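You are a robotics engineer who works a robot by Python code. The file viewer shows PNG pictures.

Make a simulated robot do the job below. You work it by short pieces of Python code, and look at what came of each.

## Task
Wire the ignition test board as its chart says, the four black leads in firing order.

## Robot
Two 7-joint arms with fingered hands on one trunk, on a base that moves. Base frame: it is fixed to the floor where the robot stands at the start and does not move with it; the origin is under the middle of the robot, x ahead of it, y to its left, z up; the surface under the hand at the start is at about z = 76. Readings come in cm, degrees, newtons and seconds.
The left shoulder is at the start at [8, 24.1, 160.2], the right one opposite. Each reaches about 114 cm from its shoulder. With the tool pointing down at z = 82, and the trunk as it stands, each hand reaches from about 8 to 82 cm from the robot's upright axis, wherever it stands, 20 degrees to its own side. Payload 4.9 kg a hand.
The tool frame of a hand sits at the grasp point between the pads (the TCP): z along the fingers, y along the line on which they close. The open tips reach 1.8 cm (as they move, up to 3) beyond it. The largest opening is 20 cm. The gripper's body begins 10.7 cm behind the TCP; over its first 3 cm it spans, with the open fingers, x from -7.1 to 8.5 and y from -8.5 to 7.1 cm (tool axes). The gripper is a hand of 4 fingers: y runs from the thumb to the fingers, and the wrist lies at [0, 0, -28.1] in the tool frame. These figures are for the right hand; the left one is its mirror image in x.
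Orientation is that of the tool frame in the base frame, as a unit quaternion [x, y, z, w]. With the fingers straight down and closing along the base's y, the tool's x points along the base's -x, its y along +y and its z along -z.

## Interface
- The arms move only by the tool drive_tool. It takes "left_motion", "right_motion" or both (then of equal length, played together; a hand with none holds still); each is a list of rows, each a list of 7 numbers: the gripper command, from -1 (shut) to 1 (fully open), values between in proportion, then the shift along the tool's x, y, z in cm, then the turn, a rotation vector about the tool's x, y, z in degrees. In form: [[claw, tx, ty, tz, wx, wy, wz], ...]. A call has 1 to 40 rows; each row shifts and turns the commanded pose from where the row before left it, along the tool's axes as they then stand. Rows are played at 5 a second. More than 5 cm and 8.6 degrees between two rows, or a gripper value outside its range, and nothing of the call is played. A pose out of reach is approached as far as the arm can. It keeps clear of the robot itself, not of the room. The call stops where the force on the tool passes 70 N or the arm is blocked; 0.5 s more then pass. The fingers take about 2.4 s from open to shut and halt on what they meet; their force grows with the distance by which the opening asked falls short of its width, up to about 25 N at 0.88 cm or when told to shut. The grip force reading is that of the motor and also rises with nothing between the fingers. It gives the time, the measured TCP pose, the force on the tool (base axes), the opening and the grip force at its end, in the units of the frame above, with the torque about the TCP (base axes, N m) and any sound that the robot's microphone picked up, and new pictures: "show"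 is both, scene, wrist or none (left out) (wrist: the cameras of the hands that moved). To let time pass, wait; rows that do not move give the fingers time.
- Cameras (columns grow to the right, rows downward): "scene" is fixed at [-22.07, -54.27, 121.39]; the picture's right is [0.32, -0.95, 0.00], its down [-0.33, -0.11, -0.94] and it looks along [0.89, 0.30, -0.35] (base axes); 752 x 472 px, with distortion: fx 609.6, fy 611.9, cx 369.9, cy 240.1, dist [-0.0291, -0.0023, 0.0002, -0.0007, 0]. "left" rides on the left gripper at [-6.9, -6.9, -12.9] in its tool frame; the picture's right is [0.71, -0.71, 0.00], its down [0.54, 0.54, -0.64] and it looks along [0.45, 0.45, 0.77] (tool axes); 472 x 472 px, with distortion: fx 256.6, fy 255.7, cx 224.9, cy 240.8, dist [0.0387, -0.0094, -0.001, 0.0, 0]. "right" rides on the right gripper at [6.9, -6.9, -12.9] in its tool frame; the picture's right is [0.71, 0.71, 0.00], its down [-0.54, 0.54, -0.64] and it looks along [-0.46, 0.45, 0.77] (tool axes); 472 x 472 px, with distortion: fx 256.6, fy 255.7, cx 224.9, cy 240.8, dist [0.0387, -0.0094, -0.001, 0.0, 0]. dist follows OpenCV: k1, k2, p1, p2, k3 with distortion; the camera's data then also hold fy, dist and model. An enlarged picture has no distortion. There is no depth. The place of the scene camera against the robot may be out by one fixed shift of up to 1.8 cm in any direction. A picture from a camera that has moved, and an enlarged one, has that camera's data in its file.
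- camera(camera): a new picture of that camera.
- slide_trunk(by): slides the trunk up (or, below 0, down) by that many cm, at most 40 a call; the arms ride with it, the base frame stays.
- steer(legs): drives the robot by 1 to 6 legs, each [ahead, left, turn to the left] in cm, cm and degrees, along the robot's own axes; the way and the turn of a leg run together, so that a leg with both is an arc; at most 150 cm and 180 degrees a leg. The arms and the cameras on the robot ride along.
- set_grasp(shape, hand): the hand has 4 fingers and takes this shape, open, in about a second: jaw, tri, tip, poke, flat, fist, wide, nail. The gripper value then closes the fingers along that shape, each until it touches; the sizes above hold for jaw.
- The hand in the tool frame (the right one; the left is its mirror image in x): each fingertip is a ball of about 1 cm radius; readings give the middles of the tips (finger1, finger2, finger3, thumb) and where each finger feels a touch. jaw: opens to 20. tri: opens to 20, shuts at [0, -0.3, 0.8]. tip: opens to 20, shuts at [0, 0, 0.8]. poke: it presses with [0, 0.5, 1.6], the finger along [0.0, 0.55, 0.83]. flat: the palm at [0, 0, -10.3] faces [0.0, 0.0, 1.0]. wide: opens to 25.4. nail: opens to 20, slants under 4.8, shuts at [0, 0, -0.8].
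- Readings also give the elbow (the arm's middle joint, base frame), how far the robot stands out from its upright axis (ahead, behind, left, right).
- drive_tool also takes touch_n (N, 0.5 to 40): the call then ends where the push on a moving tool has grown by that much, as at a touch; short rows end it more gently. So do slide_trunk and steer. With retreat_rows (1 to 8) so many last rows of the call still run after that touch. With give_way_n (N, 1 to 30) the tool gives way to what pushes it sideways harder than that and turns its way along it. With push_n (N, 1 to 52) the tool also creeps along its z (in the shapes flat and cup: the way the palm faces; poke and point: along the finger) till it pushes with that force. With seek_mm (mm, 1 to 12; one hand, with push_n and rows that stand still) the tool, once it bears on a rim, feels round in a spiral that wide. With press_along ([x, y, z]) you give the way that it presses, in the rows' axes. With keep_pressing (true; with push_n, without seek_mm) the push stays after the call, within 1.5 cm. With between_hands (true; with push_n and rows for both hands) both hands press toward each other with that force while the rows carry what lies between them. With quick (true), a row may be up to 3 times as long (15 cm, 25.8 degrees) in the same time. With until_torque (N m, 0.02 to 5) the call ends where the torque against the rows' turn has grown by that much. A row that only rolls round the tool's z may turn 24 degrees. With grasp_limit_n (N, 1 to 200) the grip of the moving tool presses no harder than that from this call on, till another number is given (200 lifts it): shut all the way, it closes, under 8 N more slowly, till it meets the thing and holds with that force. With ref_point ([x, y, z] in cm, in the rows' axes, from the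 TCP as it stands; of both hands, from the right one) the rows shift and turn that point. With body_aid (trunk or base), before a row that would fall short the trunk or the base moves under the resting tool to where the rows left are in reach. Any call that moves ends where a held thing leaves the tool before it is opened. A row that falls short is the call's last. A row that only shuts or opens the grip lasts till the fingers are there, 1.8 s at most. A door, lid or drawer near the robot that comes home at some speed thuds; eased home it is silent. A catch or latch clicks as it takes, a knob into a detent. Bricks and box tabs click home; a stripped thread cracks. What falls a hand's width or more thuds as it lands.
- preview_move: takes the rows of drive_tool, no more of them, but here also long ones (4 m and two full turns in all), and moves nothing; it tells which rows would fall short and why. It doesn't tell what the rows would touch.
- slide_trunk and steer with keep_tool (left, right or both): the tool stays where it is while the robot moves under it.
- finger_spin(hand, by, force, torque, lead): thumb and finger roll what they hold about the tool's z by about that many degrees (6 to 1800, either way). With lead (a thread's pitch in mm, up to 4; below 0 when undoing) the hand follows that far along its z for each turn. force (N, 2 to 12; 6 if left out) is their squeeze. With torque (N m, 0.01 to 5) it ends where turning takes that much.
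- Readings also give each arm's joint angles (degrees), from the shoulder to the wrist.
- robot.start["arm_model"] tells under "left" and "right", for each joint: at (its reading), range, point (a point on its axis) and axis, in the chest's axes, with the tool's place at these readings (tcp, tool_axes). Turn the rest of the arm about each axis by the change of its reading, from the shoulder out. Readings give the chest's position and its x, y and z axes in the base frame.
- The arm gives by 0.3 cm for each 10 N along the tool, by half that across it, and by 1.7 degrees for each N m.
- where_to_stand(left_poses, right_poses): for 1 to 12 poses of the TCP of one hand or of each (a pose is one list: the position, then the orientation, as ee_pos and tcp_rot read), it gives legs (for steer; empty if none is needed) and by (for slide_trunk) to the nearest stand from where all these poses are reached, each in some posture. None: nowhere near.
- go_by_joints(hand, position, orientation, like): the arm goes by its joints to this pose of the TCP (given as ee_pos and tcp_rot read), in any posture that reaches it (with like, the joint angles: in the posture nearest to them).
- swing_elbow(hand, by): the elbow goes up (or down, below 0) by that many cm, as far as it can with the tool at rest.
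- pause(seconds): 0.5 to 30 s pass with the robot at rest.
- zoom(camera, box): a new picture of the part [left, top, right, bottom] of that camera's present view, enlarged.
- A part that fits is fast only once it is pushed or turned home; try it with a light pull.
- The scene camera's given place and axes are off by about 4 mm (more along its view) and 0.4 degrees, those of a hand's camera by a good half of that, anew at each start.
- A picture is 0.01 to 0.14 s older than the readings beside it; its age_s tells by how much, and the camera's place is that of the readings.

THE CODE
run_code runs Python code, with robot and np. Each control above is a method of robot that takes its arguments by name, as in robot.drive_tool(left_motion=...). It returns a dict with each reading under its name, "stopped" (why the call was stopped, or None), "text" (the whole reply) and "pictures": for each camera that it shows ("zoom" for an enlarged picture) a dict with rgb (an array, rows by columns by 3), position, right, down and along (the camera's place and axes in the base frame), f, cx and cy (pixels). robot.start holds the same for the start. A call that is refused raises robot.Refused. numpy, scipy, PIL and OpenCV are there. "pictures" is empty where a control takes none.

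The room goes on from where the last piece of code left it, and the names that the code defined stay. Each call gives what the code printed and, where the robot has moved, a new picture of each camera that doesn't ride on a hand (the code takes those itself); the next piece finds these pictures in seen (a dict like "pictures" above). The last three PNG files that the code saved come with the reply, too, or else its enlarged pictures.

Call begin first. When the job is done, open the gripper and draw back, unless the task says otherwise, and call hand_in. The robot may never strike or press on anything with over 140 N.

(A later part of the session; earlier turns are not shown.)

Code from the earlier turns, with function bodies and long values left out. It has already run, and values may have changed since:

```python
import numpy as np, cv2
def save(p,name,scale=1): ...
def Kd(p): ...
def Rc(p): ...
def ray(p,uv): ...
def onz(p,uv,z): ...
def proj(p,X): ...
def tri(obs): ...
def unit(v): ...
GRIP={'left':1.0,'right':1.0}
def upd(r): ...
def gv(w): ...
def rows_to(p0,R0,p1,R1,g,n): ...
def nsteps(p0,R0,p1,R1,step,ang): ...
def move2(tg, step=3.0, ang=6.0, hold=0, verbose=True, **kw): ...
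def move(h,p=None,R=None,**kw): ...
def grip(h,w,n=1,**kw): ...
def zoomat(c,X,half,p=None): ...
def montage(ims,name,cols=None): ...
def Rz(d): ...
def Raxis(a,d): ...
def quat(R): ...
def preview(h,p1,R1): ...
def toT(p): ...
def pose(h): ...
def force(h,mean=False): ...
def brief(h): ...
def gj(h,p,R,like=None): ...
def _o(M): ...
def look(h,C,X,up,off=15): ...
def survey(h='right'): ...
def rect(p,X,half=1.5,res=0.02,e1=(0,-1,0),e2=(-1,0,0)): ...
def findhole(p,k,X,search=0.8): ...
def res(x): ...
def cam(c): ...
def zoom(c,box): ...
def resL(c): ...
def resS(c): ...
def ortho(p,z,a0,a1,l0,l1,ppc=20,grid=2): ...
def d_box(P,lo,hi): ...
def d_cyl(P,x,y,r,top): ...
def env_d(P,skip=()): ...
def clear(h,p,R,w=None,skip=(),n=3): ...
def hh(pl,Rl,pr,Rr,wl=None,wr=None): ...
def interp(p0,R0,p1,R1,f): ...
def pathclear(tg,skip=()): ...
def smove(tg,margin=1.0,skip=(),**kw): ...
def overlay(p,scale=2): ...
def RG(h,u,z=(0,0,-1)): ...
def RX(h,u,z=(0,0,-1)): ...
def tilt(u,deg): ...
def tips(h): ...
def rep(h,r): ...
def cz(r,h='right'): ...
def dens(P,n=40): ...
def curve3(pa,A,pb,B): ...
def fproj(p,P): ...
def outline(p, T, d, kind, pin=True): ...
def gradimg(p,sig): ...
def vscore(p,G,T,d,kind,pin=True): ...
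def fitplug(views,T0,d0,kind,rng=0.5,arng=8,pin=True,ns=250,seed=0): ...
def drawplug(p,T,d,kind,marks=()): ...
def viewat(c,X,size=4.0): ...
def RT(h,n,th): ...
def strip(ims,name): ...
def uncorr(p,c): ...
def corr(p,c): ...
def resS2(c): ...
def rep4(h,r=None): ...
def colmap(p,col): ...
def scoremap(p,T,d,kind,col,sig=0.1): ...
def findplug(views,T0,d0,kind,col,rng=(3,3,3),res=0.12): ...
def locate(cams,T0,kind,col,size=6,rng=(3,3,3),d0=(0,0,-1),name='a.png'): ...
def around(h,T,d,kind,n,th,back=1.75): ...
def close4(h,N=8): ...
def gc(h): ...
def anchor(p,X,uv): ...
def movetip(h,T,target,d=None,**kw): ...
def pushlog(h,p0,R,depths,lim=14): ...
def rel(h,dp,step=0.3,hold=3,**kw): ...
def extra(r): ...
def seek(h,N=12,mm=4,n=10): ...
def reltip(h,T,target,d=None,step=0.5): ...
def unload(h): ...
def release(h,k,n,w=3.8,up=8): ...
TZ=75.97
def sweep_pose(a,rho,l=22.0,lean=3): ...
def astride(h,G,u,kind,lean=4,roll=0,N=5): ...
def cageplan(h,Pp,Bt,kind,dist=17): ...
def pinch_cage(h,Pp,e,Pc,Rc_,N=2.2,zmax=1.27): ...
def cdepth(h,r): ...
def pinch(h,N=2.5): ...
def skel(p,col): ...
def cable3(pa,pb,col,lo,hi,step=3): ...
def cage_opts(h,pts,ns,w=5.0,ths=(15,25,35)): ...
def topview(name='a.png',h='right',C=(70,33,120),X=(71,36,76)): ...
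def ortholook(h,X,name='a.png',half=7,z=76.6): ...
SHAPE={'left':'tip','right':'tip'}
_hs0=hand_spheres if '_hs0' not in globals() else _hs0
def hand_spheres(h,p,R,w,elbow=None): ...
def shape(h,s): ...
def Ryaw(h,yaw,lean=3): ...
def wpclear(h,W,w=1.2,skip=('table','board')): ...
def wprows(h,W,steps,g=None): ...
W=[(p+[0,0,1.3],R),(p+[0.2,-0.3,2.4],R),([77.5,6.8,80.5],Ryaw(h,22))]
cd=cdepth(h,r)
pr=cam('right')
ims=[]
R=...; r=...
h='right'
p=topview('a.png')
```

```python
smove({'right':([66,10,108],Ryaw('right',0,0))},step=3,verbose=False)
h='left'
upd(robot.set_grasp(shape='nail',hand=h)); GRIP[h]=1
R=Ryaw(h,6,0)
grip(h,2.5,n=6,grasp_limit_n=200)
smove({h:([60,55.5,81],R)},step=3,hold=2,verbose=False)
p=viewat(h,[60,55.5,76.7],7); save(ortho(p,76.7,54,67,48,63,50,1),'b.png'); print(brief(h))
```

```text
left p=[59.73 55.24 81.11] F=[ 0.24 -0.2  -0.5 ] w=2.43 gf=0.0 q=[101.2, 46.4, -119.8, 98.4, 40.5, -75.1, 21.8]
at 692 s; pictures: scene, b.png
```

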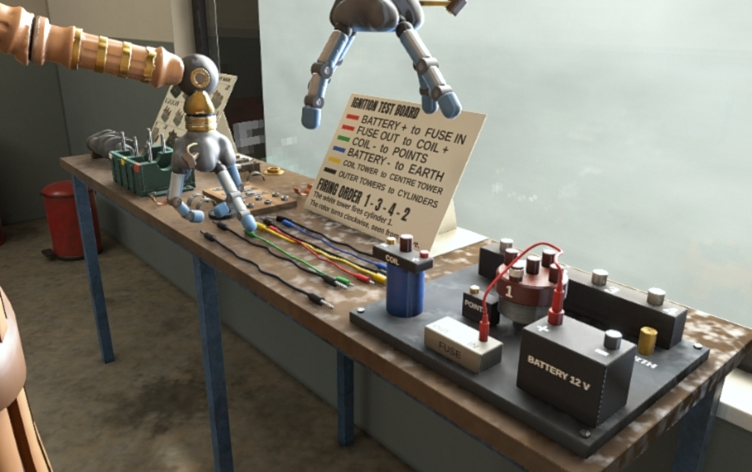

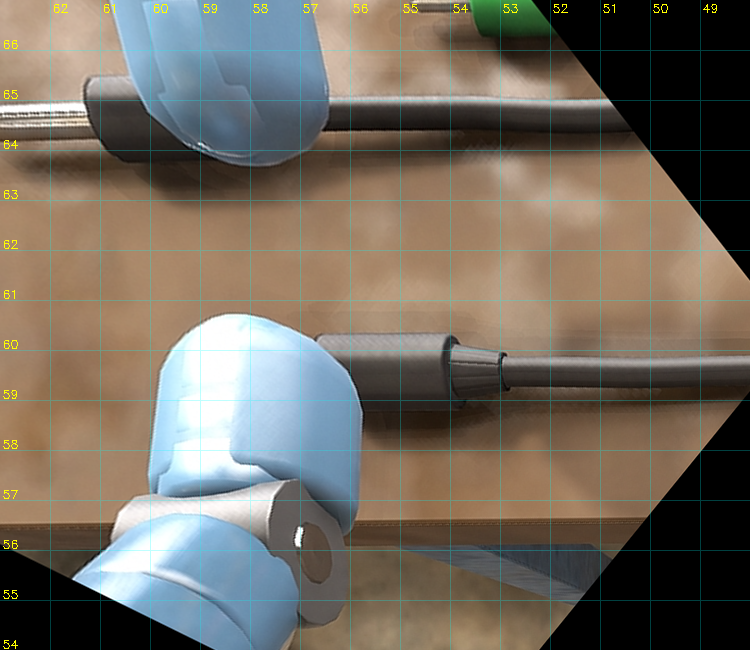

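```python
h='left'; R=Ryaw(h,6,0)
move(h,[59.7,55.4,78.2],R,step=1,hold=3,verbose=False)
p,_=pose(h); rel(h,np.array([59.7,55.4,77.1])-p,hold=2,touch_n=3)
for i in range(3):
    r=upd(robot.drive_tool(left_motion=[[GRIP[h],0,0,0,0,0,0]]*5,push_n=3)); rep4(h,r)
    if force(h)[2]>2: break
GRIP[h]=-1
r=upd(robot.drive_tool(left_motion=[[-1,0,0,0,0,0,0]]*4,push_n=3,grasp_limit_n=5)); rep4(h,r)
p,R=pose(h); r=move(h,p+[0,0,1.6],R,step=0.8,hold=1,verbose=False); rep4(h,r)
a=viewat(h,p+[0,0,1.6],5); b=viewat('scene',p+[0,0,1.6],5); strip([a,b],'a.png')
r=upd(robot.pause(seconds=2)); rep4(h,r)
```

```text
rel [-0.33 -0.02 -1.03] got [-0.39 -0.04 -0.9 ] F [-0.15 -0.22 -0.35] 
left p=[59.59 55.45 76.71] F=[ 0.82 -0.2   0.  ] w=2.43 gf=0.0 [[-14.58, -0.02, -1.17], [0.02, 2.17, -0.81], [14.54, 0.04, -1.35], [-0.02, -2.16, -0.74]] None
left p=[59.76 55.41 76.35] F=[-0.04  0.45  0.2 ] w=2.43 gf=0.0 [[-14.58, -0.02, -1.17], [0.02, 2.17, -0.81], [14.54, 0.04, -1.35], [-0.02, -2.16, -0.74]] None
left p=[59.83 55.47 76.21] F=[-0.72  0.03  2.8 ] w=2.53 gf=0.3 [[-14.58, -0.02, -1.17], [0.02, 2.17, -0.81], [14.54, 0.04, -1.35], [-0.02, -2.16, -0.74]] [None, [0.0, 2.23, 0.11], None, [-0.02, -2.25, 0.24]]
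left p=[59.87 55.46 76.23] F=[ 0.5  -0.05  4.3 ] w=1.05 gf=5.0 [[-13.81, 0.02, -0.6], [0.02, 1.55, -0.82], [13.98, -0.04, -0.7], [0.03, -1.39, -0.79]] [[-13.79, 0.01, 0.25], [-0.02, 0.76, -0.69], [13.88, 0.03, 0.1], [-0.1, -0.71, -0.71]]
left p=[59.6  55.32 77.51] F=[0.79 0.24 0.  ] w=1.04 gf=4.6 [[-12.63, 0.01, 0.18], [0.02, 1.55, -0.82], [13.24, 0.02, -0.11], [0.03, -1.39, -0.79]] [None, [-0.04, 0.79, -0.66], None, [-0.2, -0.65, -0.73]]
left p=[59.6  55.33 77.5 ] F=[-0.19  0.7  -0.1 ] w=1.04 gf=4.3 [[-12.53, 0.05, 0.28], [0.02, 1.55, -0.82], [13.18, -0.06, -0.24], [0.03, -1.39, -0.79]] [None, [-0.02, 0.79, -0.72], None, [-0.07, -0.68, -0.65]]
at 702 s; pictures: scene, a.png
```

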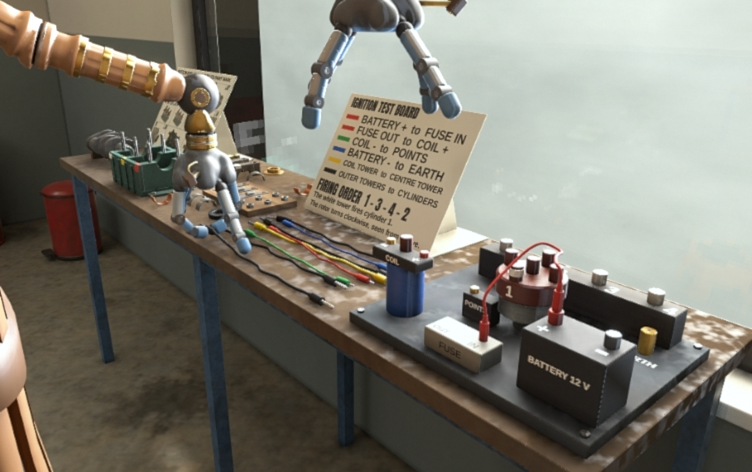

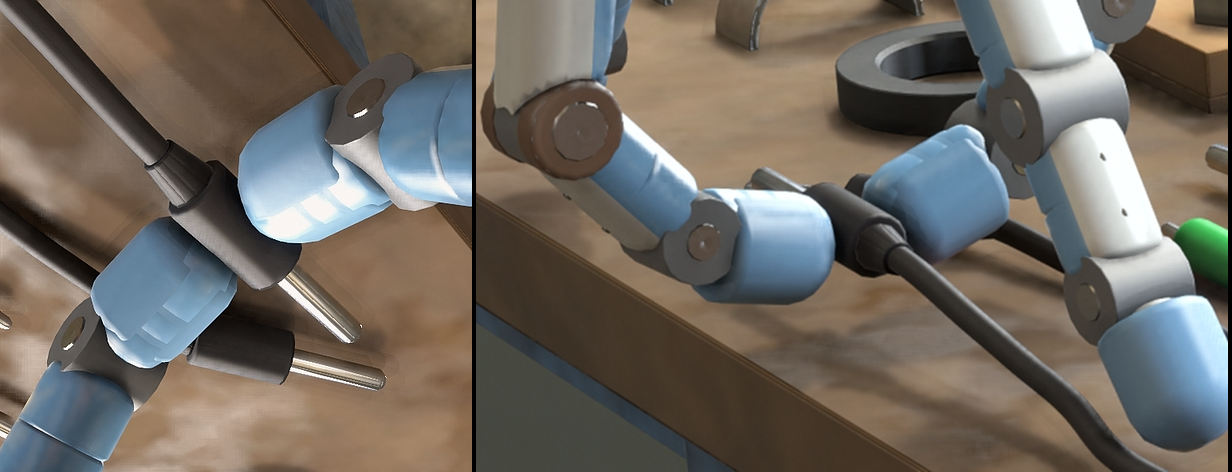

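```python
h='left'; p,R=pose(h)
r=move(h,[59.8,55.4,76.6],R,step=0.4,hold=1,verbose=False); rep4(h,r)
r=grip(h,2.5,n=3,grasp_limit_n=200); rep4(h,r)
move(h,[59.8,55.4,80],R,step=1,verbose=False)
smove({h:([62,62,100],Ryaw(h,0,0))},step=3,verbose=False)
h='right'; shape(h,'tip'); grip(h,0.6,n=8,grasp_limit_n=200)
R=Ryaw(h,0,0)
smove({h:([71,27,92],R)},step=3,verbose=False)
smove({h:([71,26,84],R)},step=3,hold=2,verbose=False)
pr=cam('right'); save(ortho(pr,76.3,63,80,12,36,45,1),'b.png')
```

```text
left p=[59.82 55.46 76.87] F=[0.57 2.33 3.6 ] w=1.04 gf=5.2 [[-12.66, -0.11, 0.23], [0.02, 1.55, -0.82], [13.18, -0.06, -0.24], [0.03, -1.39, -0.79]] [[-12.54, -0.09, 1.01], [0.0, 0.87, -0.73], [13.12, 0.0, 0.68], [-0.07, -0.7, -0.7]]
left p=[59.87 55.44 76.9 ] F=[ 0.67 -0.53 -1.2 ] w=2.5 gf=0.1 [[-14.25, 0.0, -1.12], [0.01, 2.22, -0.74], [14.58, -0.02, -1.25], [-0.05, -2.36, -0.84]] None
at 719 s; pictures: scene, b.png
```

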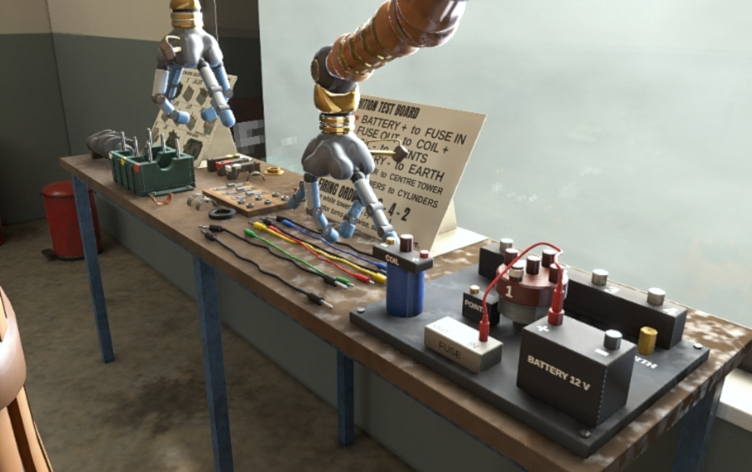

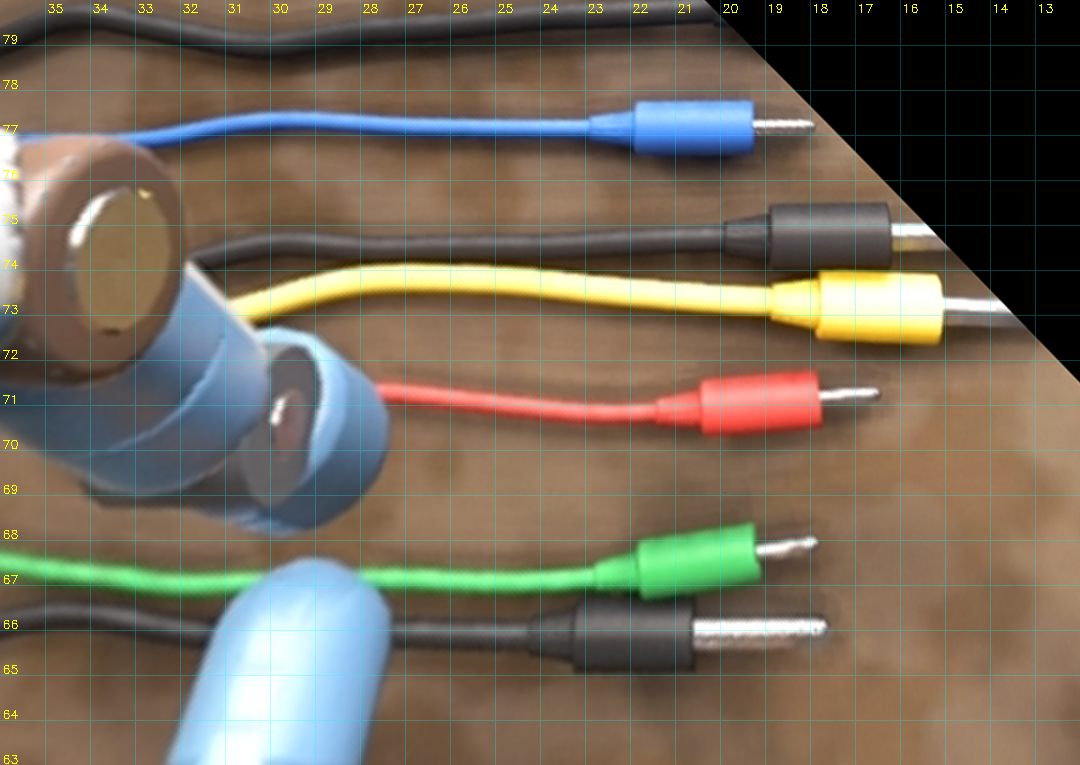

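```python
def still(h,n,**kw):
    return upd(robot.drive_tool(**{h+'_motion':[[GRIP[h],0,0,0,0,0,0]]*n},**kw))
def goto(h,P,R=None,step=1.0,**kw):
    move(h,P,R,step=step,hold=2,verbose=False,**kw); p,_=pose(h); e=np.array(P)-p
    if np.linalg.norm(e[:2])>0.12:
        _,R_=pose(h); upd(robot.drive_tool(**{h+'_motion':[[GRIP[h],*[float(x) for x in R_.T@e],0,0,0]]+[[GRIP[h],0,0,0,0,0,0]]*2}))
def down(h,N=3,maxn=4,n=5):
    for i in range(maxn):
        r=still(h,n,push_n=N)
        if force(h)[2]>0.7*N: break
    rep(h,r); return r
def slide(h,dp,w1=None,N=1.5,step=0.4,hold=2):
    p,R=pose(h); dp=np.array(dp,float); w0=(GRIP[h]+1)*10; w1=w0 if w1 is None else w1
    n=int(max(1,np.ceil(np.linalg.norm(dp)/step),np.ceil(abs(w1-w0)/2/step)))
    rows=[[gv(w0+(w1-w0)*(i+1)/n),*[float(x) for x in R.T@dp/n],0,0,0] for i in range(n)]; GRIP[h]=gv(w1)
    r=upd(robot.drive_tool(**{h+'_motion':rows+[[GRIP[h],0,0,0,0,0,0]]*hold},push_n=N)); rep(h,r); return r
h='right'; R=Ryaw(h,0,1)
goto(h,[71.1,26.8,79.0],R,step=1.5); rel(h,[0,0,-0.7],hold=1); down(h,2)
slide(h,[-0.5,0,0],w1=5.2)
move(h,[70.6,26.8,79.5],R,step=0.7,verbose=False); grip(h,0.6,n=4)
goto(h,[69.65,24.0,79.2],R)
pr=cam('right'); save(ortho(pr,76.3,63,80,12,36,45,1),'b.png')
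```

```text
rel [ 0.   0.  -0.7] got [-0.1   0.09 -0.49] F [-0.34  0.38  1.  ] 
right p=[71.08 26.94 77.83] F=[0.82 0.38 2.3 ] w=0.64 gf=0.0 [[0.02, 1.3, 0.75], [-0.05, -1.14, 0.82]] [None, [-0.58, 1.17, 1.84], None, [-0.46, -1.41, 1.92]] None
right p=[70.54 26.91 77.89] F=[ 0.03  0.14 -0.2 ] w=4.77 gf=0.0 [[0.01, 1.7, 0.14], [-0.03, -2.51, 0.31]] None None
at 733 s; pictures: scene, b.png
```

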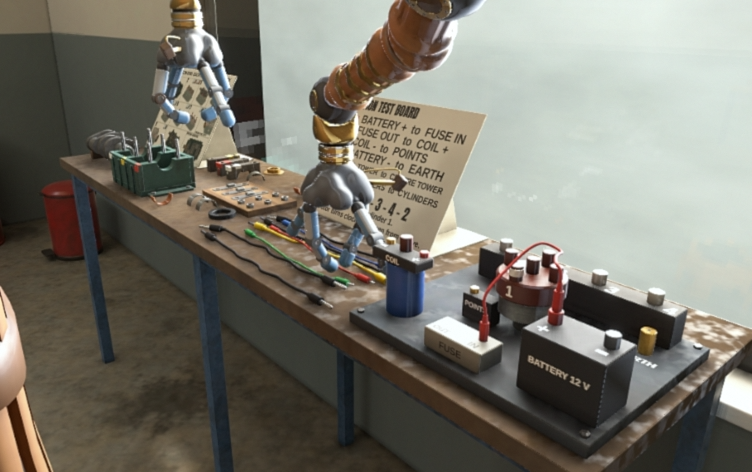

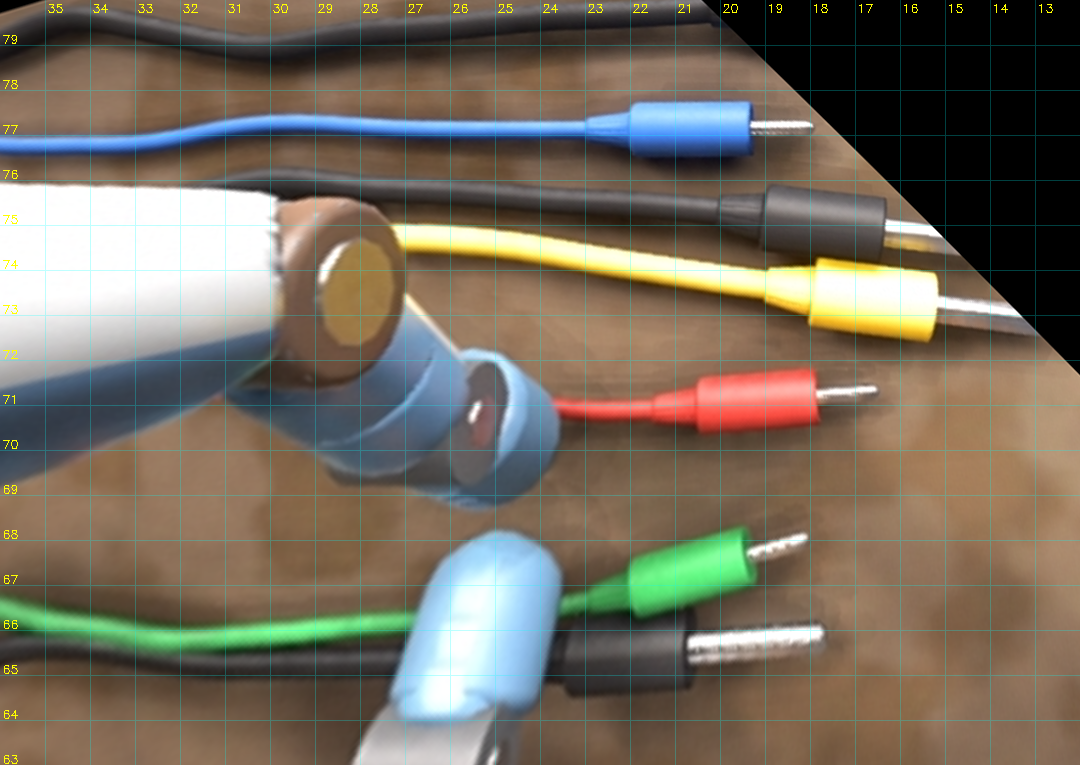

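```python
h='right'
p,R=pose(h); print(p)
rel(h,[69.75-p[0],0,78.55-p[2]],hold=1); down(h,1.5)
slide(h,[-0.3,3.5,0],N=1.5,step=0.6,hold=1)
pr=cam('right'); a=ortho(pr,76.3,63,80,15,38,36,1)
slide(h,[-0.3,3.8,0],N=1.5,step=0.6)
p,R=pose(h); move(h,p+[0,0,3],R,step=0.8,verbose=False); grip(h,12,n=3)
smove({h:([71,36,90],R)},step=3,hold=2,verbose=False)
pr=cam('right'); save(ortho(pr,76.5,60,82,14,60,32,2),'b.png'); save(a,'a.png')
```

```text
[69.63 24.   79.08]
rel [ 0.12  0.   -0.53] got [ 0.15 -0.12 -0.42] F [-0.43 -0.26 -0.1 ] 
right p=[69.69 23.98 78.23] F=[ 1.05 -0.18  3.9 ] w=0.59 gf=0.0 [[0.0, 1.32, 0.86], [0.01, -1.25, 0.81]] None None
right p=[69.45 27.4  78.29] F=[-0.24 -0.38  0.9 ] w=0.66 gf=0.0 [[0.0, 1.32, 0.86], [-0.03, -1.33, 0.76]] None None
right p=[69.01 31.28 78.26] F=[-0.07 -0.86 -0.1 ] w=0.66 gf=0.0 [[0.0, 1.32, 0.86], [-0.03, -1.33, 0.76]] None None
at 745 s; pictures: scene, b.png, a.png
```

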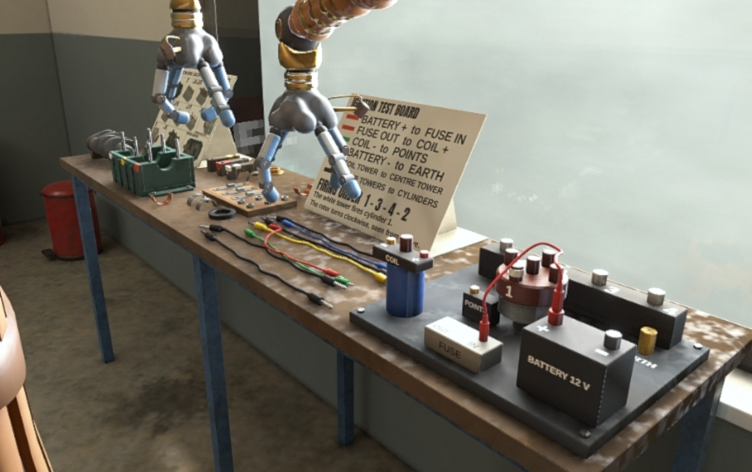

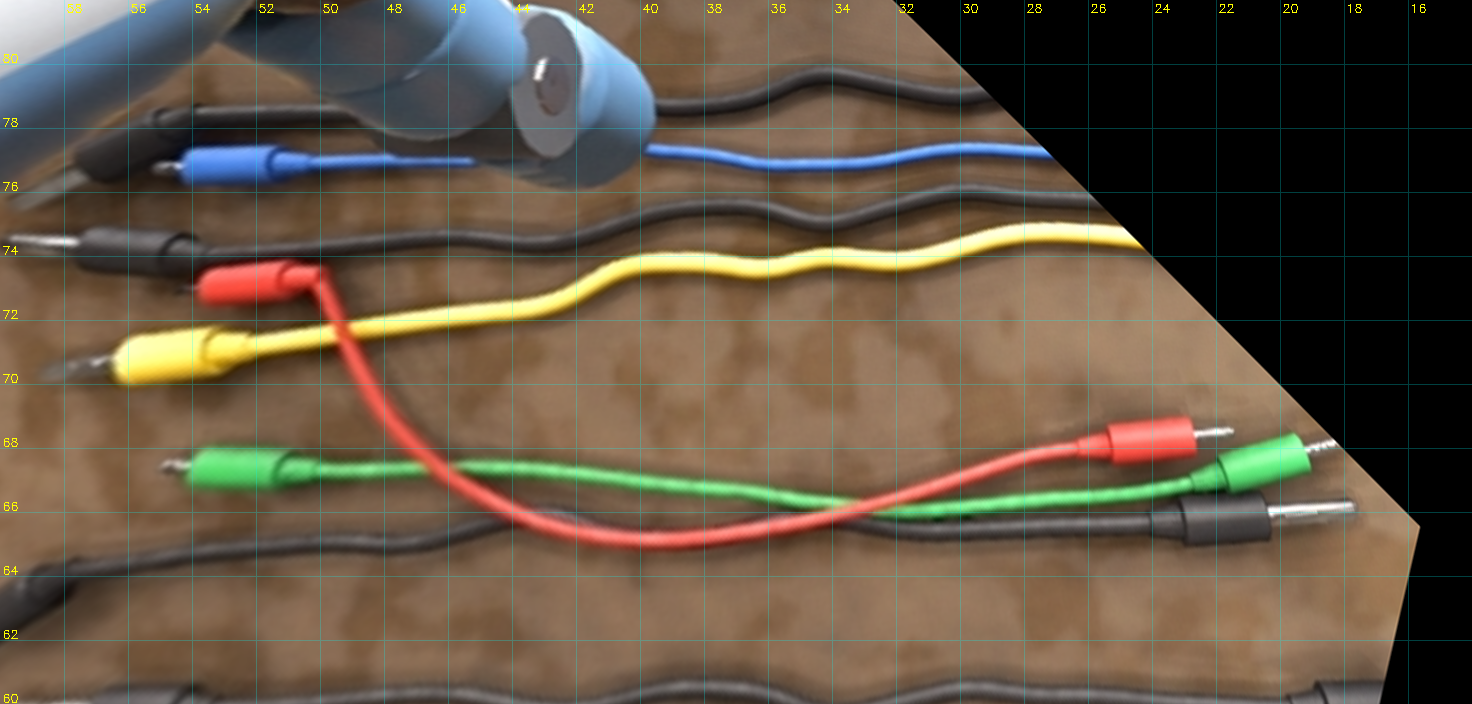

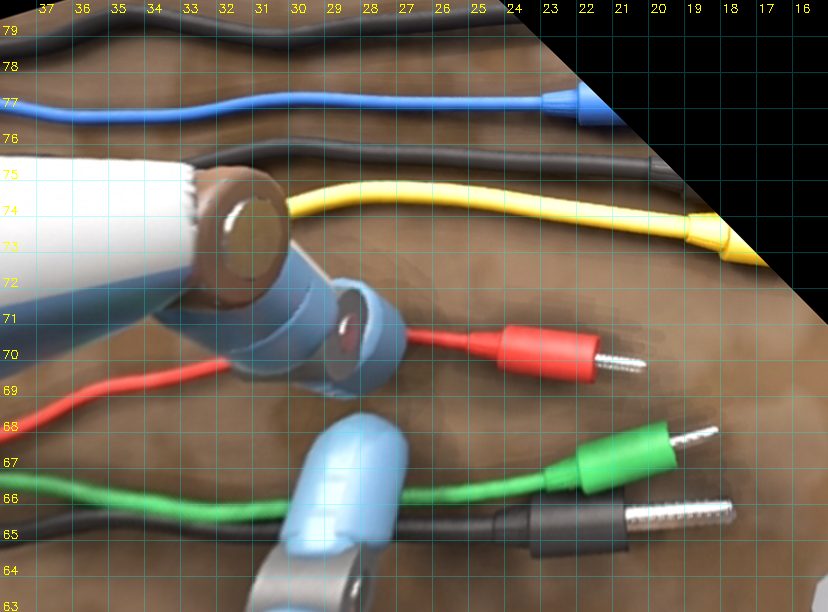

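```python
ps=viewat('scene',[68,38,76.8],10); save(ps,'a.png',2)
pr2=viewat('right',[68,38,76.6],16)
C=cable3(pr2,ps,'red',np.array([62,22,75.8]),np.array([76,52,83]),step=6)
print(np.round(C[np.argsort(C[:,1])],2).tolist())
C=cable3(pr2,ps,'green',np.array([62,26,75.5]),np.array([76,50,78]),step=20)
print(np.round(C[np.argsort(C[:,1])],2).tolist())
```

```text
[[68.17, 22.97, 76.88], [68.94, 23.0, 76.72], [68.92, 23.16, 76.68], [68.09, 23.43, 76.84], [68.08, 23.61, 76.84], [68.05, 23.77, 76.8], [68.73, 23.83, 76.44], [68.72, 23.94, 76.44], [68.02, 24.05, 76.76], [68.72, 24.06, 76.44], [68.01, 24.17, 76.76], [68.0, 24.29, 76.76], [67.99, 24.47, 76.76], [67.95, 24.55, 76.76], [68.57, 25.05, 76.36], [68.45, 25.31, 76.4], [68.08, 25.62, 76.64], [67.92, 26.53, 76.68], [67.82, 26.92, 76.72], [67.8, 27.12, 76.68], [67.78, 27.45, 76.68], [67.71, 27.75, 76.68], [67.63, 27.95, 76.72], [67.49, 28.54, 76.8], [67.39, 28.81, 76.8], [67.34, 29.13, 76.84], [67.24, 29.56, 76.88], [67.09, 29.88, 76.92], [67.01, 30.37, 76.92], [66.78, 31.04, 76.92], [66.67, 31.56, 76.88], [66.62, 32.05, 76.84], [66.3, 32.85, 76.92], [66.09, 33.34, 77.0], [65.91, 34.15, 77.08], [65.82, 34.99, 77.16], [65.79, 35.37, 77.28], [65.72, 36.13, 77.4], [65.66, 36.63, 77.48], [65.64, 37.34, 77.36], [65.54, 37.87, 77.24], [65.44, 38.51, 77.16], [65.41, 39.19, 77.12], [65.44, 39.94, 77.08], [65.38, 40.59, 77.08], [67.31, 40.62, 80.44], [65.53, 41.66, 77.0], [65.58, 42.13, 76.96], [65.78, 42.77, 76.88], [65.77, 42.89, 76.88], [68.54, 43.83, 80.0], [68.57, 44.01, 79.96], [68.76, 44.21, 79.84], [66.28, 44.32, 76.72], [69.06, 44.71, 79.64], [68.1, 45.44, 77.88], [69.44, 45.48, 79.36], [69.67, 45.88, 79.2], [70.36, 46.69, 78.72], [70.32, 46.73, 78.76], [68.8, 47.05, 77.12], [70.6, 47.1, 78.56], [68.98, 47.64, 76.72], [69.43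, 47.74, 76.92], [69.24, 48.1, 76.52], [70.2, 48.16, 77.0], [70.46, 48.29, 77.0], [72.65, 49.51, 76.8], [73.38, 50.82, 76.96], [73.32, 50.94, 76.92]]
[[66.43, 26.73, 76.54], [66.29, 28.13, 76.5], [66.17, 29.61, 76.54], [66.03, 31.05, 76.62], [66.26, 34.24, 76.42], [66.5, 36.81, 76.22], [67.03, 41.69, 76.34], [67.26, 43.59, 76.38], [67.44, 45.29, 76.5], [67.27, 48.38, 76.62]]
at 745 s; pictures: a.png
```

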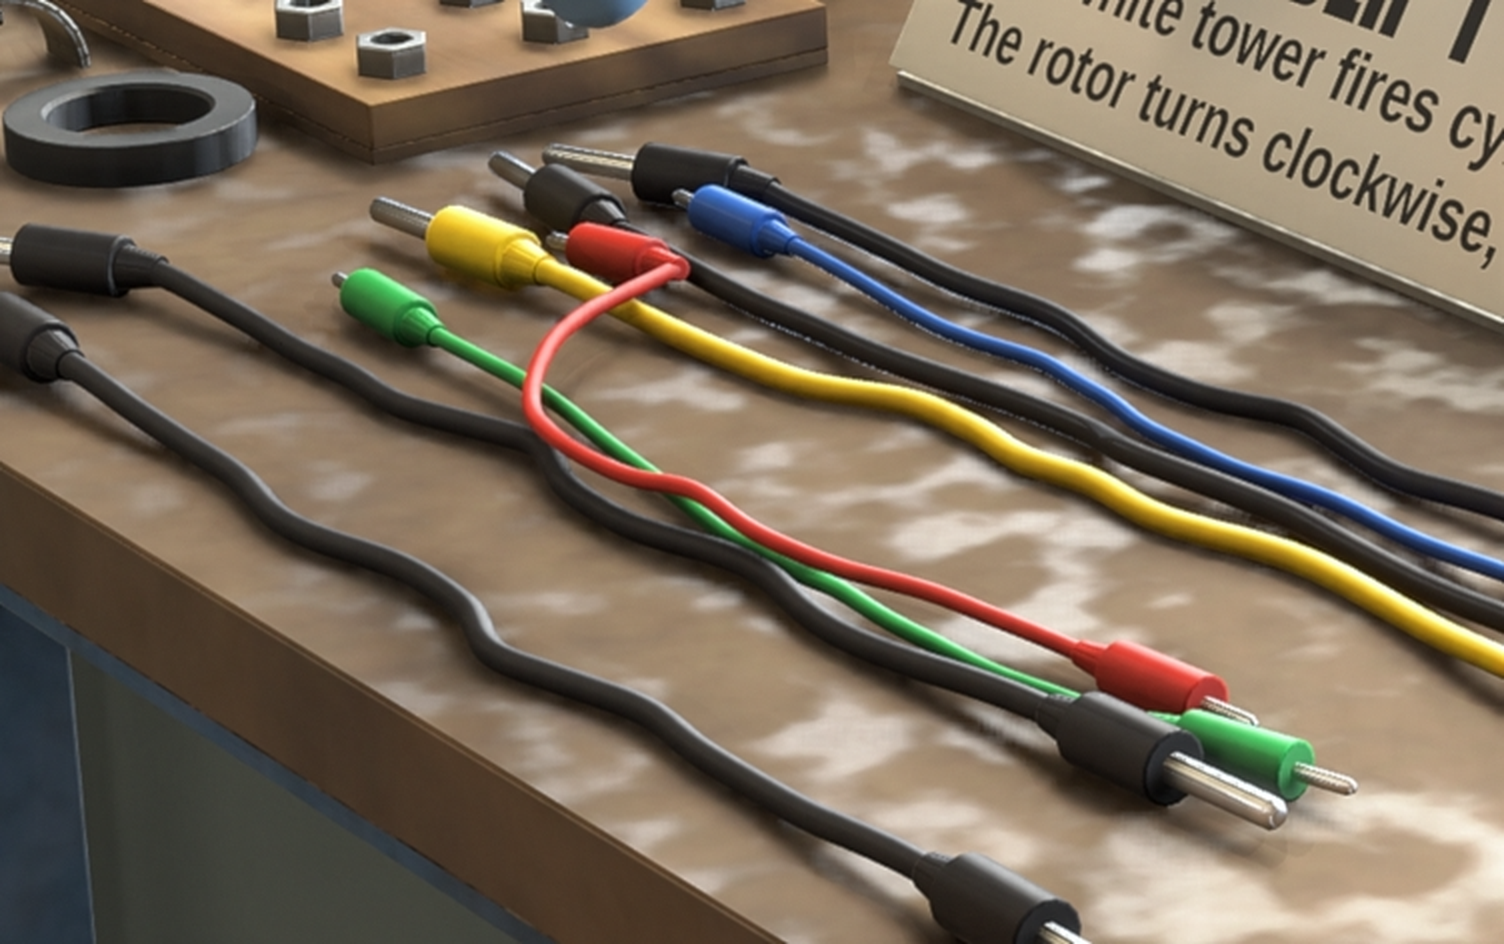

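```python
h='right'; R=Ryaw(h,0,1)
grip(h,0.6,n=5)
smove({h:([69.1,27.2,81],R)},step=3,verbose=False,margin=0.3)
goto(h,[69.1,27.2,79.0],R)
rel(h,[0,0,-0.5],hold=1); down(h,2)
slide(h,[2.7,0.3,0],N=2,step=0.5,hold=0)
slide(h,[0.2,2.4,0],N=2,step=0.5)
p,R=pose(h); move(h,p+[0,0,3],R,step=0.6,verbose=False); grip(h,12,n=3)
smove({h:([71,36,90],R)},step=3,hold=2,verbose=False)
pr=cam('right'); save(ortho(pr,76.5,60,82,14,60,32,2),'b.png')
ps=viewat('scene',[68,38,76.8],10); save(ps,'a.png',2)
```

```text
rel [ 0.   0.  -0.5] got [ 0.04  0.06 -0.41] F [-0.16  0.84 -0.6 ] 
right p=[69.01 27.2  78.21] F=[-0.34  0.38  3.2 ] w=0.56 gf=0.1 [[-0.01, 1.21, 0.77], [-0.02, -1.26, 0.79]] None None
right p=[71.65 27.53 78.29] F=[-0.34  0.38  0.5 ] w=0.59 gf=0.1 [[-0.01, 1.21, 0.77], [-0.02, -1.26, 0.79]] None None
right p=[71.84 29.88 78.09] F=[-1.43 -2.27  2.7 ] w=0.57 gf=0.1 [[0.16, 1.17, 0.87], [-0.02, -1.26, 0.79]] None None
at 764 s; pictures: scene, b.png, a.png
```

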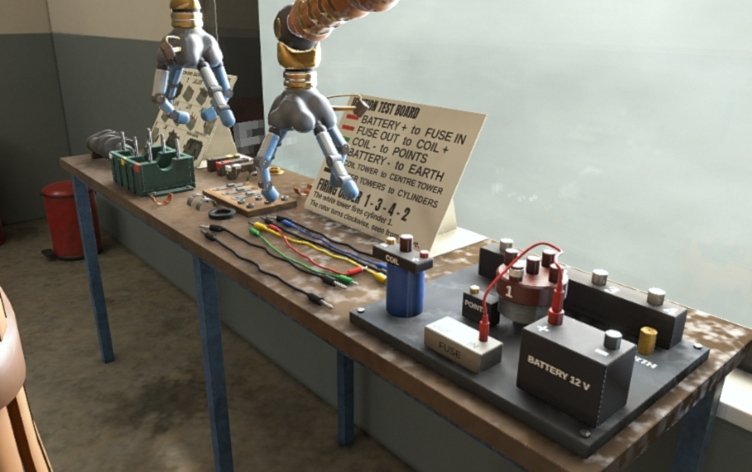

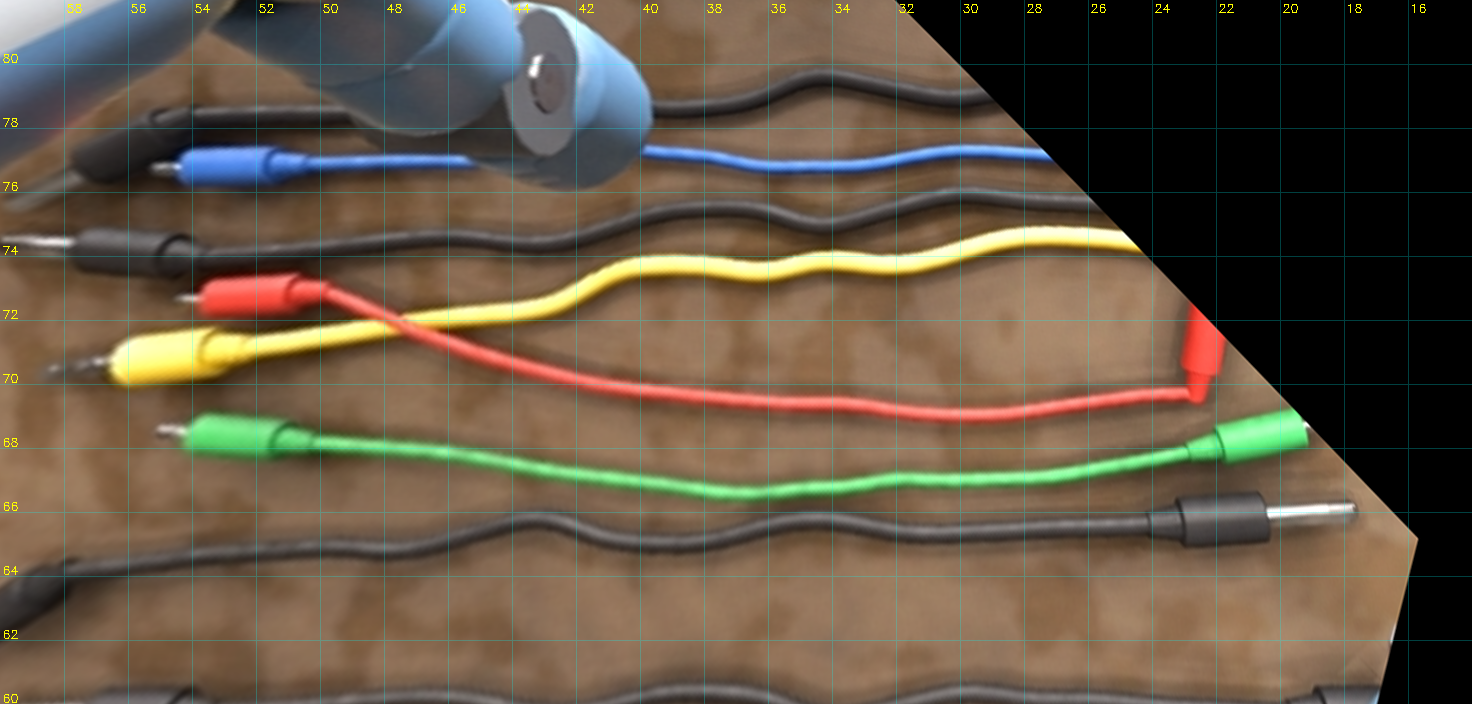

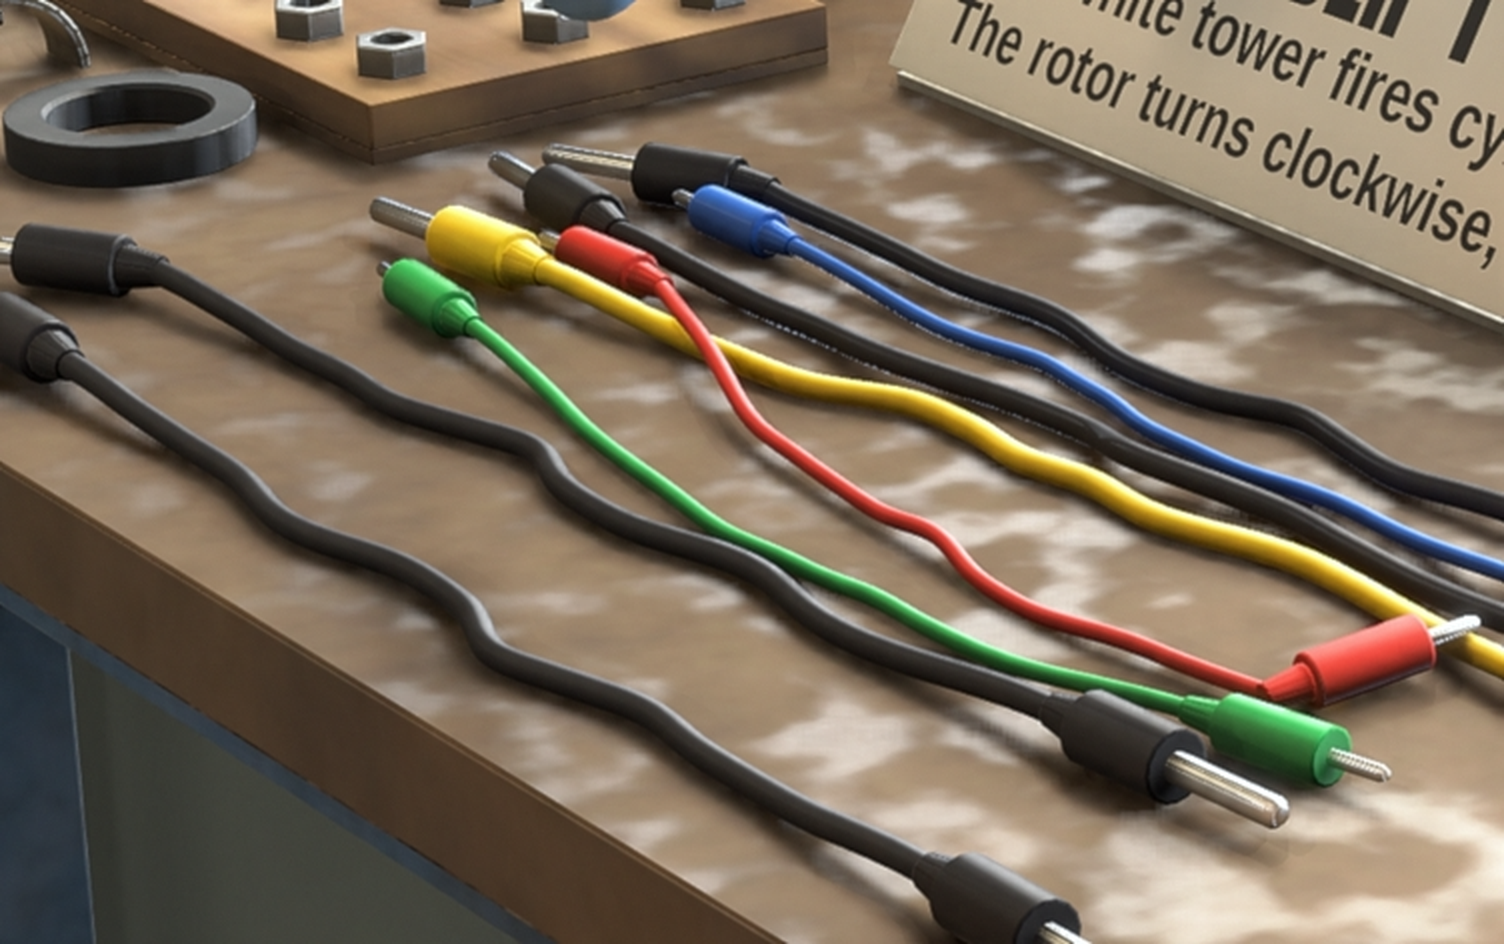

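```python
h='right'
def Ru(h,u,lean=0): 
    u=unit([u[0],u[1],0]); return RX(h,u,tilt(u,lean))
print(brief(h))
for u in([1,-0.15],[-1,0.15]):
    print(u,preview(h,[71.5,22.4,84],Ru(h,u))['text'][:400])
smove({h:([71,27,86],Ryaw(h,0,0))},step=3,hold=2,verbose=False)
T,d,vs=locate(['right','scene'],[74.2,22.1,76.9],'thin','red',size=5,rng=(1,1,0.8),d0=(1,-0.1,0.1))
print('centre',T-d*2.6)
save(ortho(vs[0],76.7,66,78,15,29,55,1),'b.png')
```

```text
right p=[70.95 36.05 90.17] F=[-0.19  0.12 -0.2 ] w=11.93 gf=0.1 q=[-15.4, 56.1, -86.7, 59.6, 58.1, -76.7, -101.1]
[1, -0.15] right hand would fall short: row 5 (row 5: joint 7 at its end (1 is at the shoulder); short by 0.4 cm and 2.0 degrees; another posture of the arm reaches the last pose; with body_aid the robot looks for a place from which the rows are in reach)
right fingertips at the last pose, as now bent (base frame): [[83.9, -27.1, 85.0], [68.4, -23.3, 83.1], [61.6, -8.6, 85.4], [77.2, -12.6, 83.1]]
[-1, 0.15] every row is in reach
right fingertips at the last pose, as now bent (base frame): [[61.8, -8.8, 85.1], [77.2, -12.7, 83.1], [84.1, -27.3, 85.3], [68.4, -23.3, 83.1]]
plug [74.61 21.92 76.94] [ 0.98 -0.14  0.11] 0.96 [0.36, 0.46]
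centre [72.05 22.27 76.64]
at 765 s; pictures: scene, a.png, b.png
```

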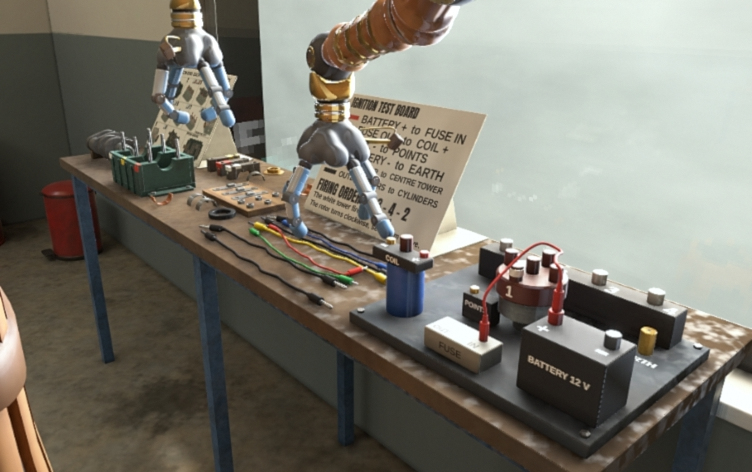

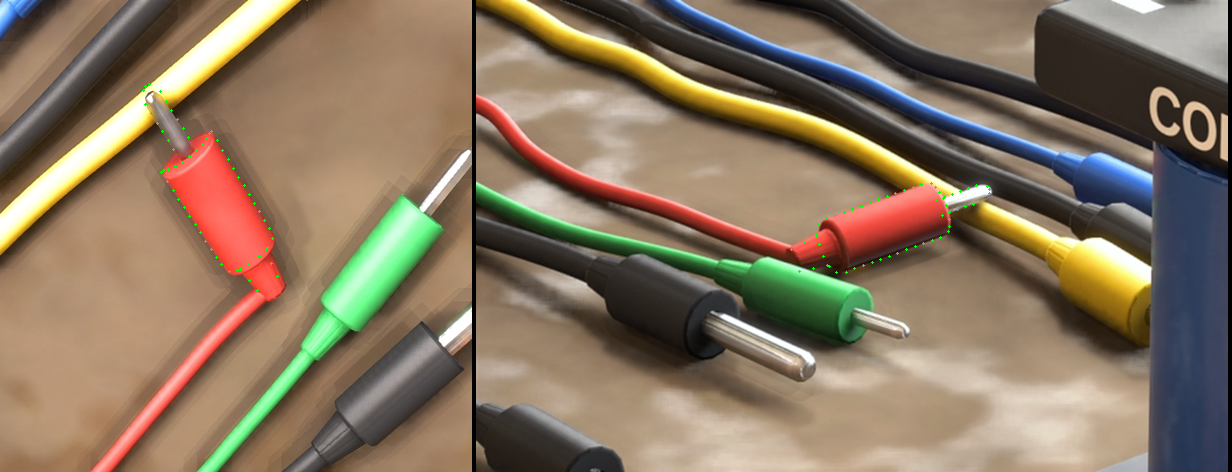

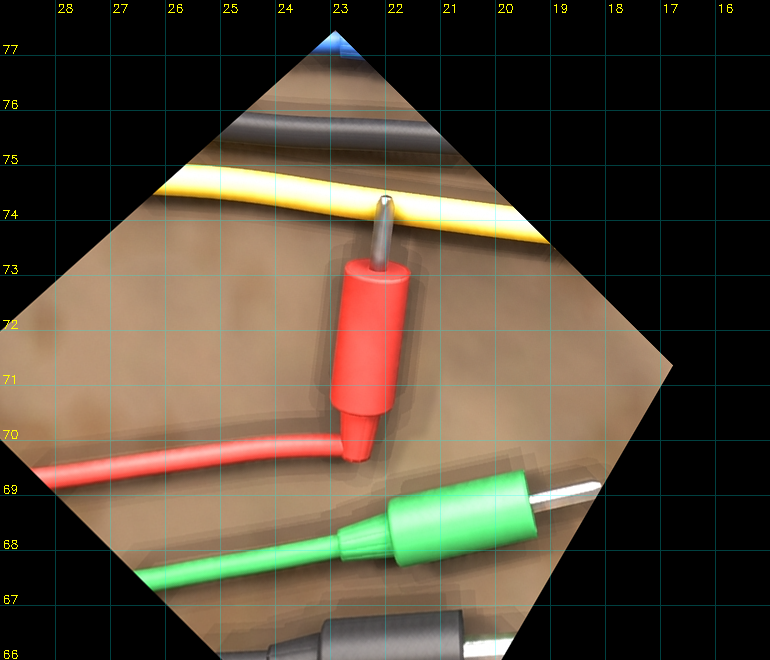

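```python
def hand_spheres(h,p,R,w,elbow=None):
    if SHAPE[h] not in('tip','nail'): return _hs0(h,p,R,w,elbow)
    P,r=_hs0(h,p,R,w,None); keep=np.ones(len(P),bool); keep[0:15]=False; keep[30:45]=False
    chains=[((1,0),[(13.9,-0.7,1.05),(14.6,-1.3,1.05),(13.3,-3.3,1.05),(10.8,-6.5,1.25),(5.6,-11.5,1.4)])]
    if SHAPE[h]=='nail' and w<5.5:
        keep[0:60]=False; a=1+w/2
        chains.append(((0,1),[(a,-0.8,1.0),(a+2.45,-1.35,1.0),(a+5.3-0.15*w,-4.7,1.15),(5.6,-11.5,1.4)]))
    S=[]
    for d,pts in chains:
      for s in(1,-1):
        for (r0,z0,s0),(r1,z1,s1) in zip(pts[:-1],pts[1:]):
            for f in np.linspace(0,1,5): rr=s*(r0+f*(r1-r0)); S.append([d[0]*rr,d[1]*rr,z0+f*(z1-z0),s0+f*(s1-s0)])
    S=np.array(S); return np.r_[P[keep],p+S[:,:3]@R.T],np.r_[r[keep],S[:,3]]
SHAPE['left']='nail'
h='right'
smove({h:([69,25,96],Ryaw(h,0,0))},step=3,verbose=False)
an=np.radians(16); uR=np.array([-np.cos(an),np.sin(an),0]); RR=Ru(h,uR,0)
smove({h:([68,24,98],Ryaw(h,-50,0))},step=3,verbose=False)
smove({h:([70,23,96],RR)},step=3)
shape('right','nail'); shape('left','jaw')
grip('right',2.0,n=6,grasp_limit_n=200); grip('left',2.6,n=6,grasp_limit_n=200)
PR=np.array([71.9,22.3,76.2]); print(clear('right',PR,RR,2.0,skip=('table',)))
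for l in(34,35,36,37,38):
  for th in(10,15,20,25):
    RL=RT('left',[0,1,0],th); PL=np.array([69.5,l,TZ+1.2+1.63*np.sin(np.radians(th))])-0.8*RL[:,2]
    print(l,th,[round(hh(PL,RL,PR+[0,0,z],RR,2.6,2.0),2) for z in(0,3,6,10)],clear('left',PL,RL,2.6,skip=('table',),n=1))
```

```text
right p=[69.2  24.73 96.38] F=[-0.45 -0.04  0.  ] w=11.93 gf=0.0 q=[6.7, 55.4, -93.2, 88.1, 55.3, -86.3, -95.7] err=0.50cm 0.2deg
right p=[69.96 23.07 96.11] F=[0.  0.  0.3] w=11.93 gf=0.0 q=[7.1, 39.0, -74.7, 88.9, 37.8, -98.2, -3.2] err=0.14cm 0.3deg
[(0.36, 'chart'), (6.07, 'board'), (6.75, 'coil-')]
34 10 [-0.09, -0.53, 0.06, 0.74] [(13.07, 'chart')]
34 15 [0.51, -0.02, 0.72, 1.79] [(12.93, 'chart')]
34 20 [1.04, 0.57, 1.28, 2.67] [(12.79, 'chart')]
34 25 [1.54, 1.19, 1.83, 3.55] [(12.65, 'chart')]
35 10 [0.85, 0.46, 1.05, 1.54] [(13.07, 'chart')]
35 15 [1.49, 0.98, 1.65, 2.67] [(12.93, 'chart')]
35 20 [2.01, 1.56, 2.25, 3.61] [(12.79, 'chart')]
35 25 [2.47, 2.17, 2.69, 4.41] [(12.65, 'chart')]
36 10 [1.82, 1.45, 2.05, 2.37] [(13.07, 'chart')]
36 15 [2.44, 1.98, 2.61, 3.54] [(12.93, 'chart')]
36 20 [3.0, 2.56, 3.19, 4.57] [(12.79, 'chart')]
36 25 [3.43, 3.16, 3.59, 5.3] [(12.65, 'chart')]
37 10 [2.8, 2.45, 3.01, 3.23] [(13.07, 'chart')]
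37 15 [3.41, 2.98, 3.58, 4.44] [(12.93, 'chart')]
37 20 [3.99, 3.56, 4.09, 5.51] [(12.79, 'chart')]
37 25 [4.4, 4.16, 4.53, 6.22] [(12.56, 'tray')]
38 10 [3.78, 3.44, 3.96, 4.13] [(13.07, 'chart')]
38 15 [4.39, 3.98, 4.56, 5.35] [(12.93, 'chart')]
38 20 [4.98, 4.55, 5.02, 6.42] [(12.79, 'chart')]
38 25 [5.37, 5.15, 5.47, 7.14] [(11.83, 'tray')]
at 782 s; pictures: scene
```

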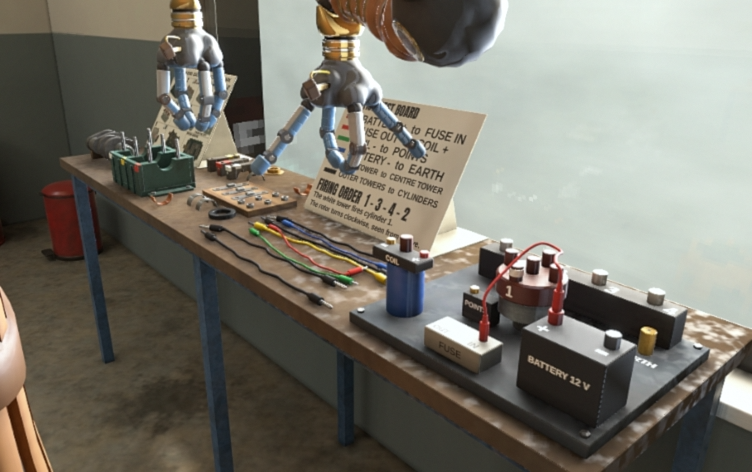

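```python
an=np.radians(19); uR=np.array([-np.cos(an),np.sin(an),0]); RR=Ru('right',uR,0)
th=20; RL=RT('left',[0,1,0],th); PL=np.array([69.45,35.2,TZ+1.3+1.63*np.sin(np.radians(th))])-0.8*RL[:,2]
print(preview('left',PL+[0,3,8],RL)['text'][:200])
smove({'left':(PL+[-1,8,14],RL),'right':([71.9,22.3,88],RR)},step=3,verbose=False)
smove({'left':(PL+[0,0,3],RL),'right':([71.9,22.3,79],RR)},step=2,hold=2,margin=0.4)
a=viewat('left',[69.4,35,76.5],6); b=viewat('right',[71.9,22.3,76.7],6)
strip([ortho(a,76.3,64,75,29,41,50,1),ortho(b,76.7,66,77,16,28,50,1)],'b.png')
save(viewat('scene',[70,28,78],8),'a.png',1.5)
```

```text
every row is in reach
left fingertips at the last pose, as now bent (base frame): [[78.6, -1.2, 85.4], [77.1, -3.7, 86.5], [79.8, -5.3, 86.5], [81.4, -2.8, 85.3]]
left p=[69.37 35.34 81.43] F=[ 0.31  0.07 -0.4 ] w=2.44 gf=0.0 q=[69.8, 57.1, -123.2, 90.5, 71.5, -51.3, -105.6] err=0.22cm 0.4deg
right p=[71.8  22.44 79.15] F=[ 0.96 -0.24  0.7 ] w=2.09 gf=0.0 q=[0.4, 35.6, -74.6, 64.2, 35.0, -77.2, -7.8] err=0.23cm 0.4deg
at 789 s; pictures: scene, b.png, a.png
```

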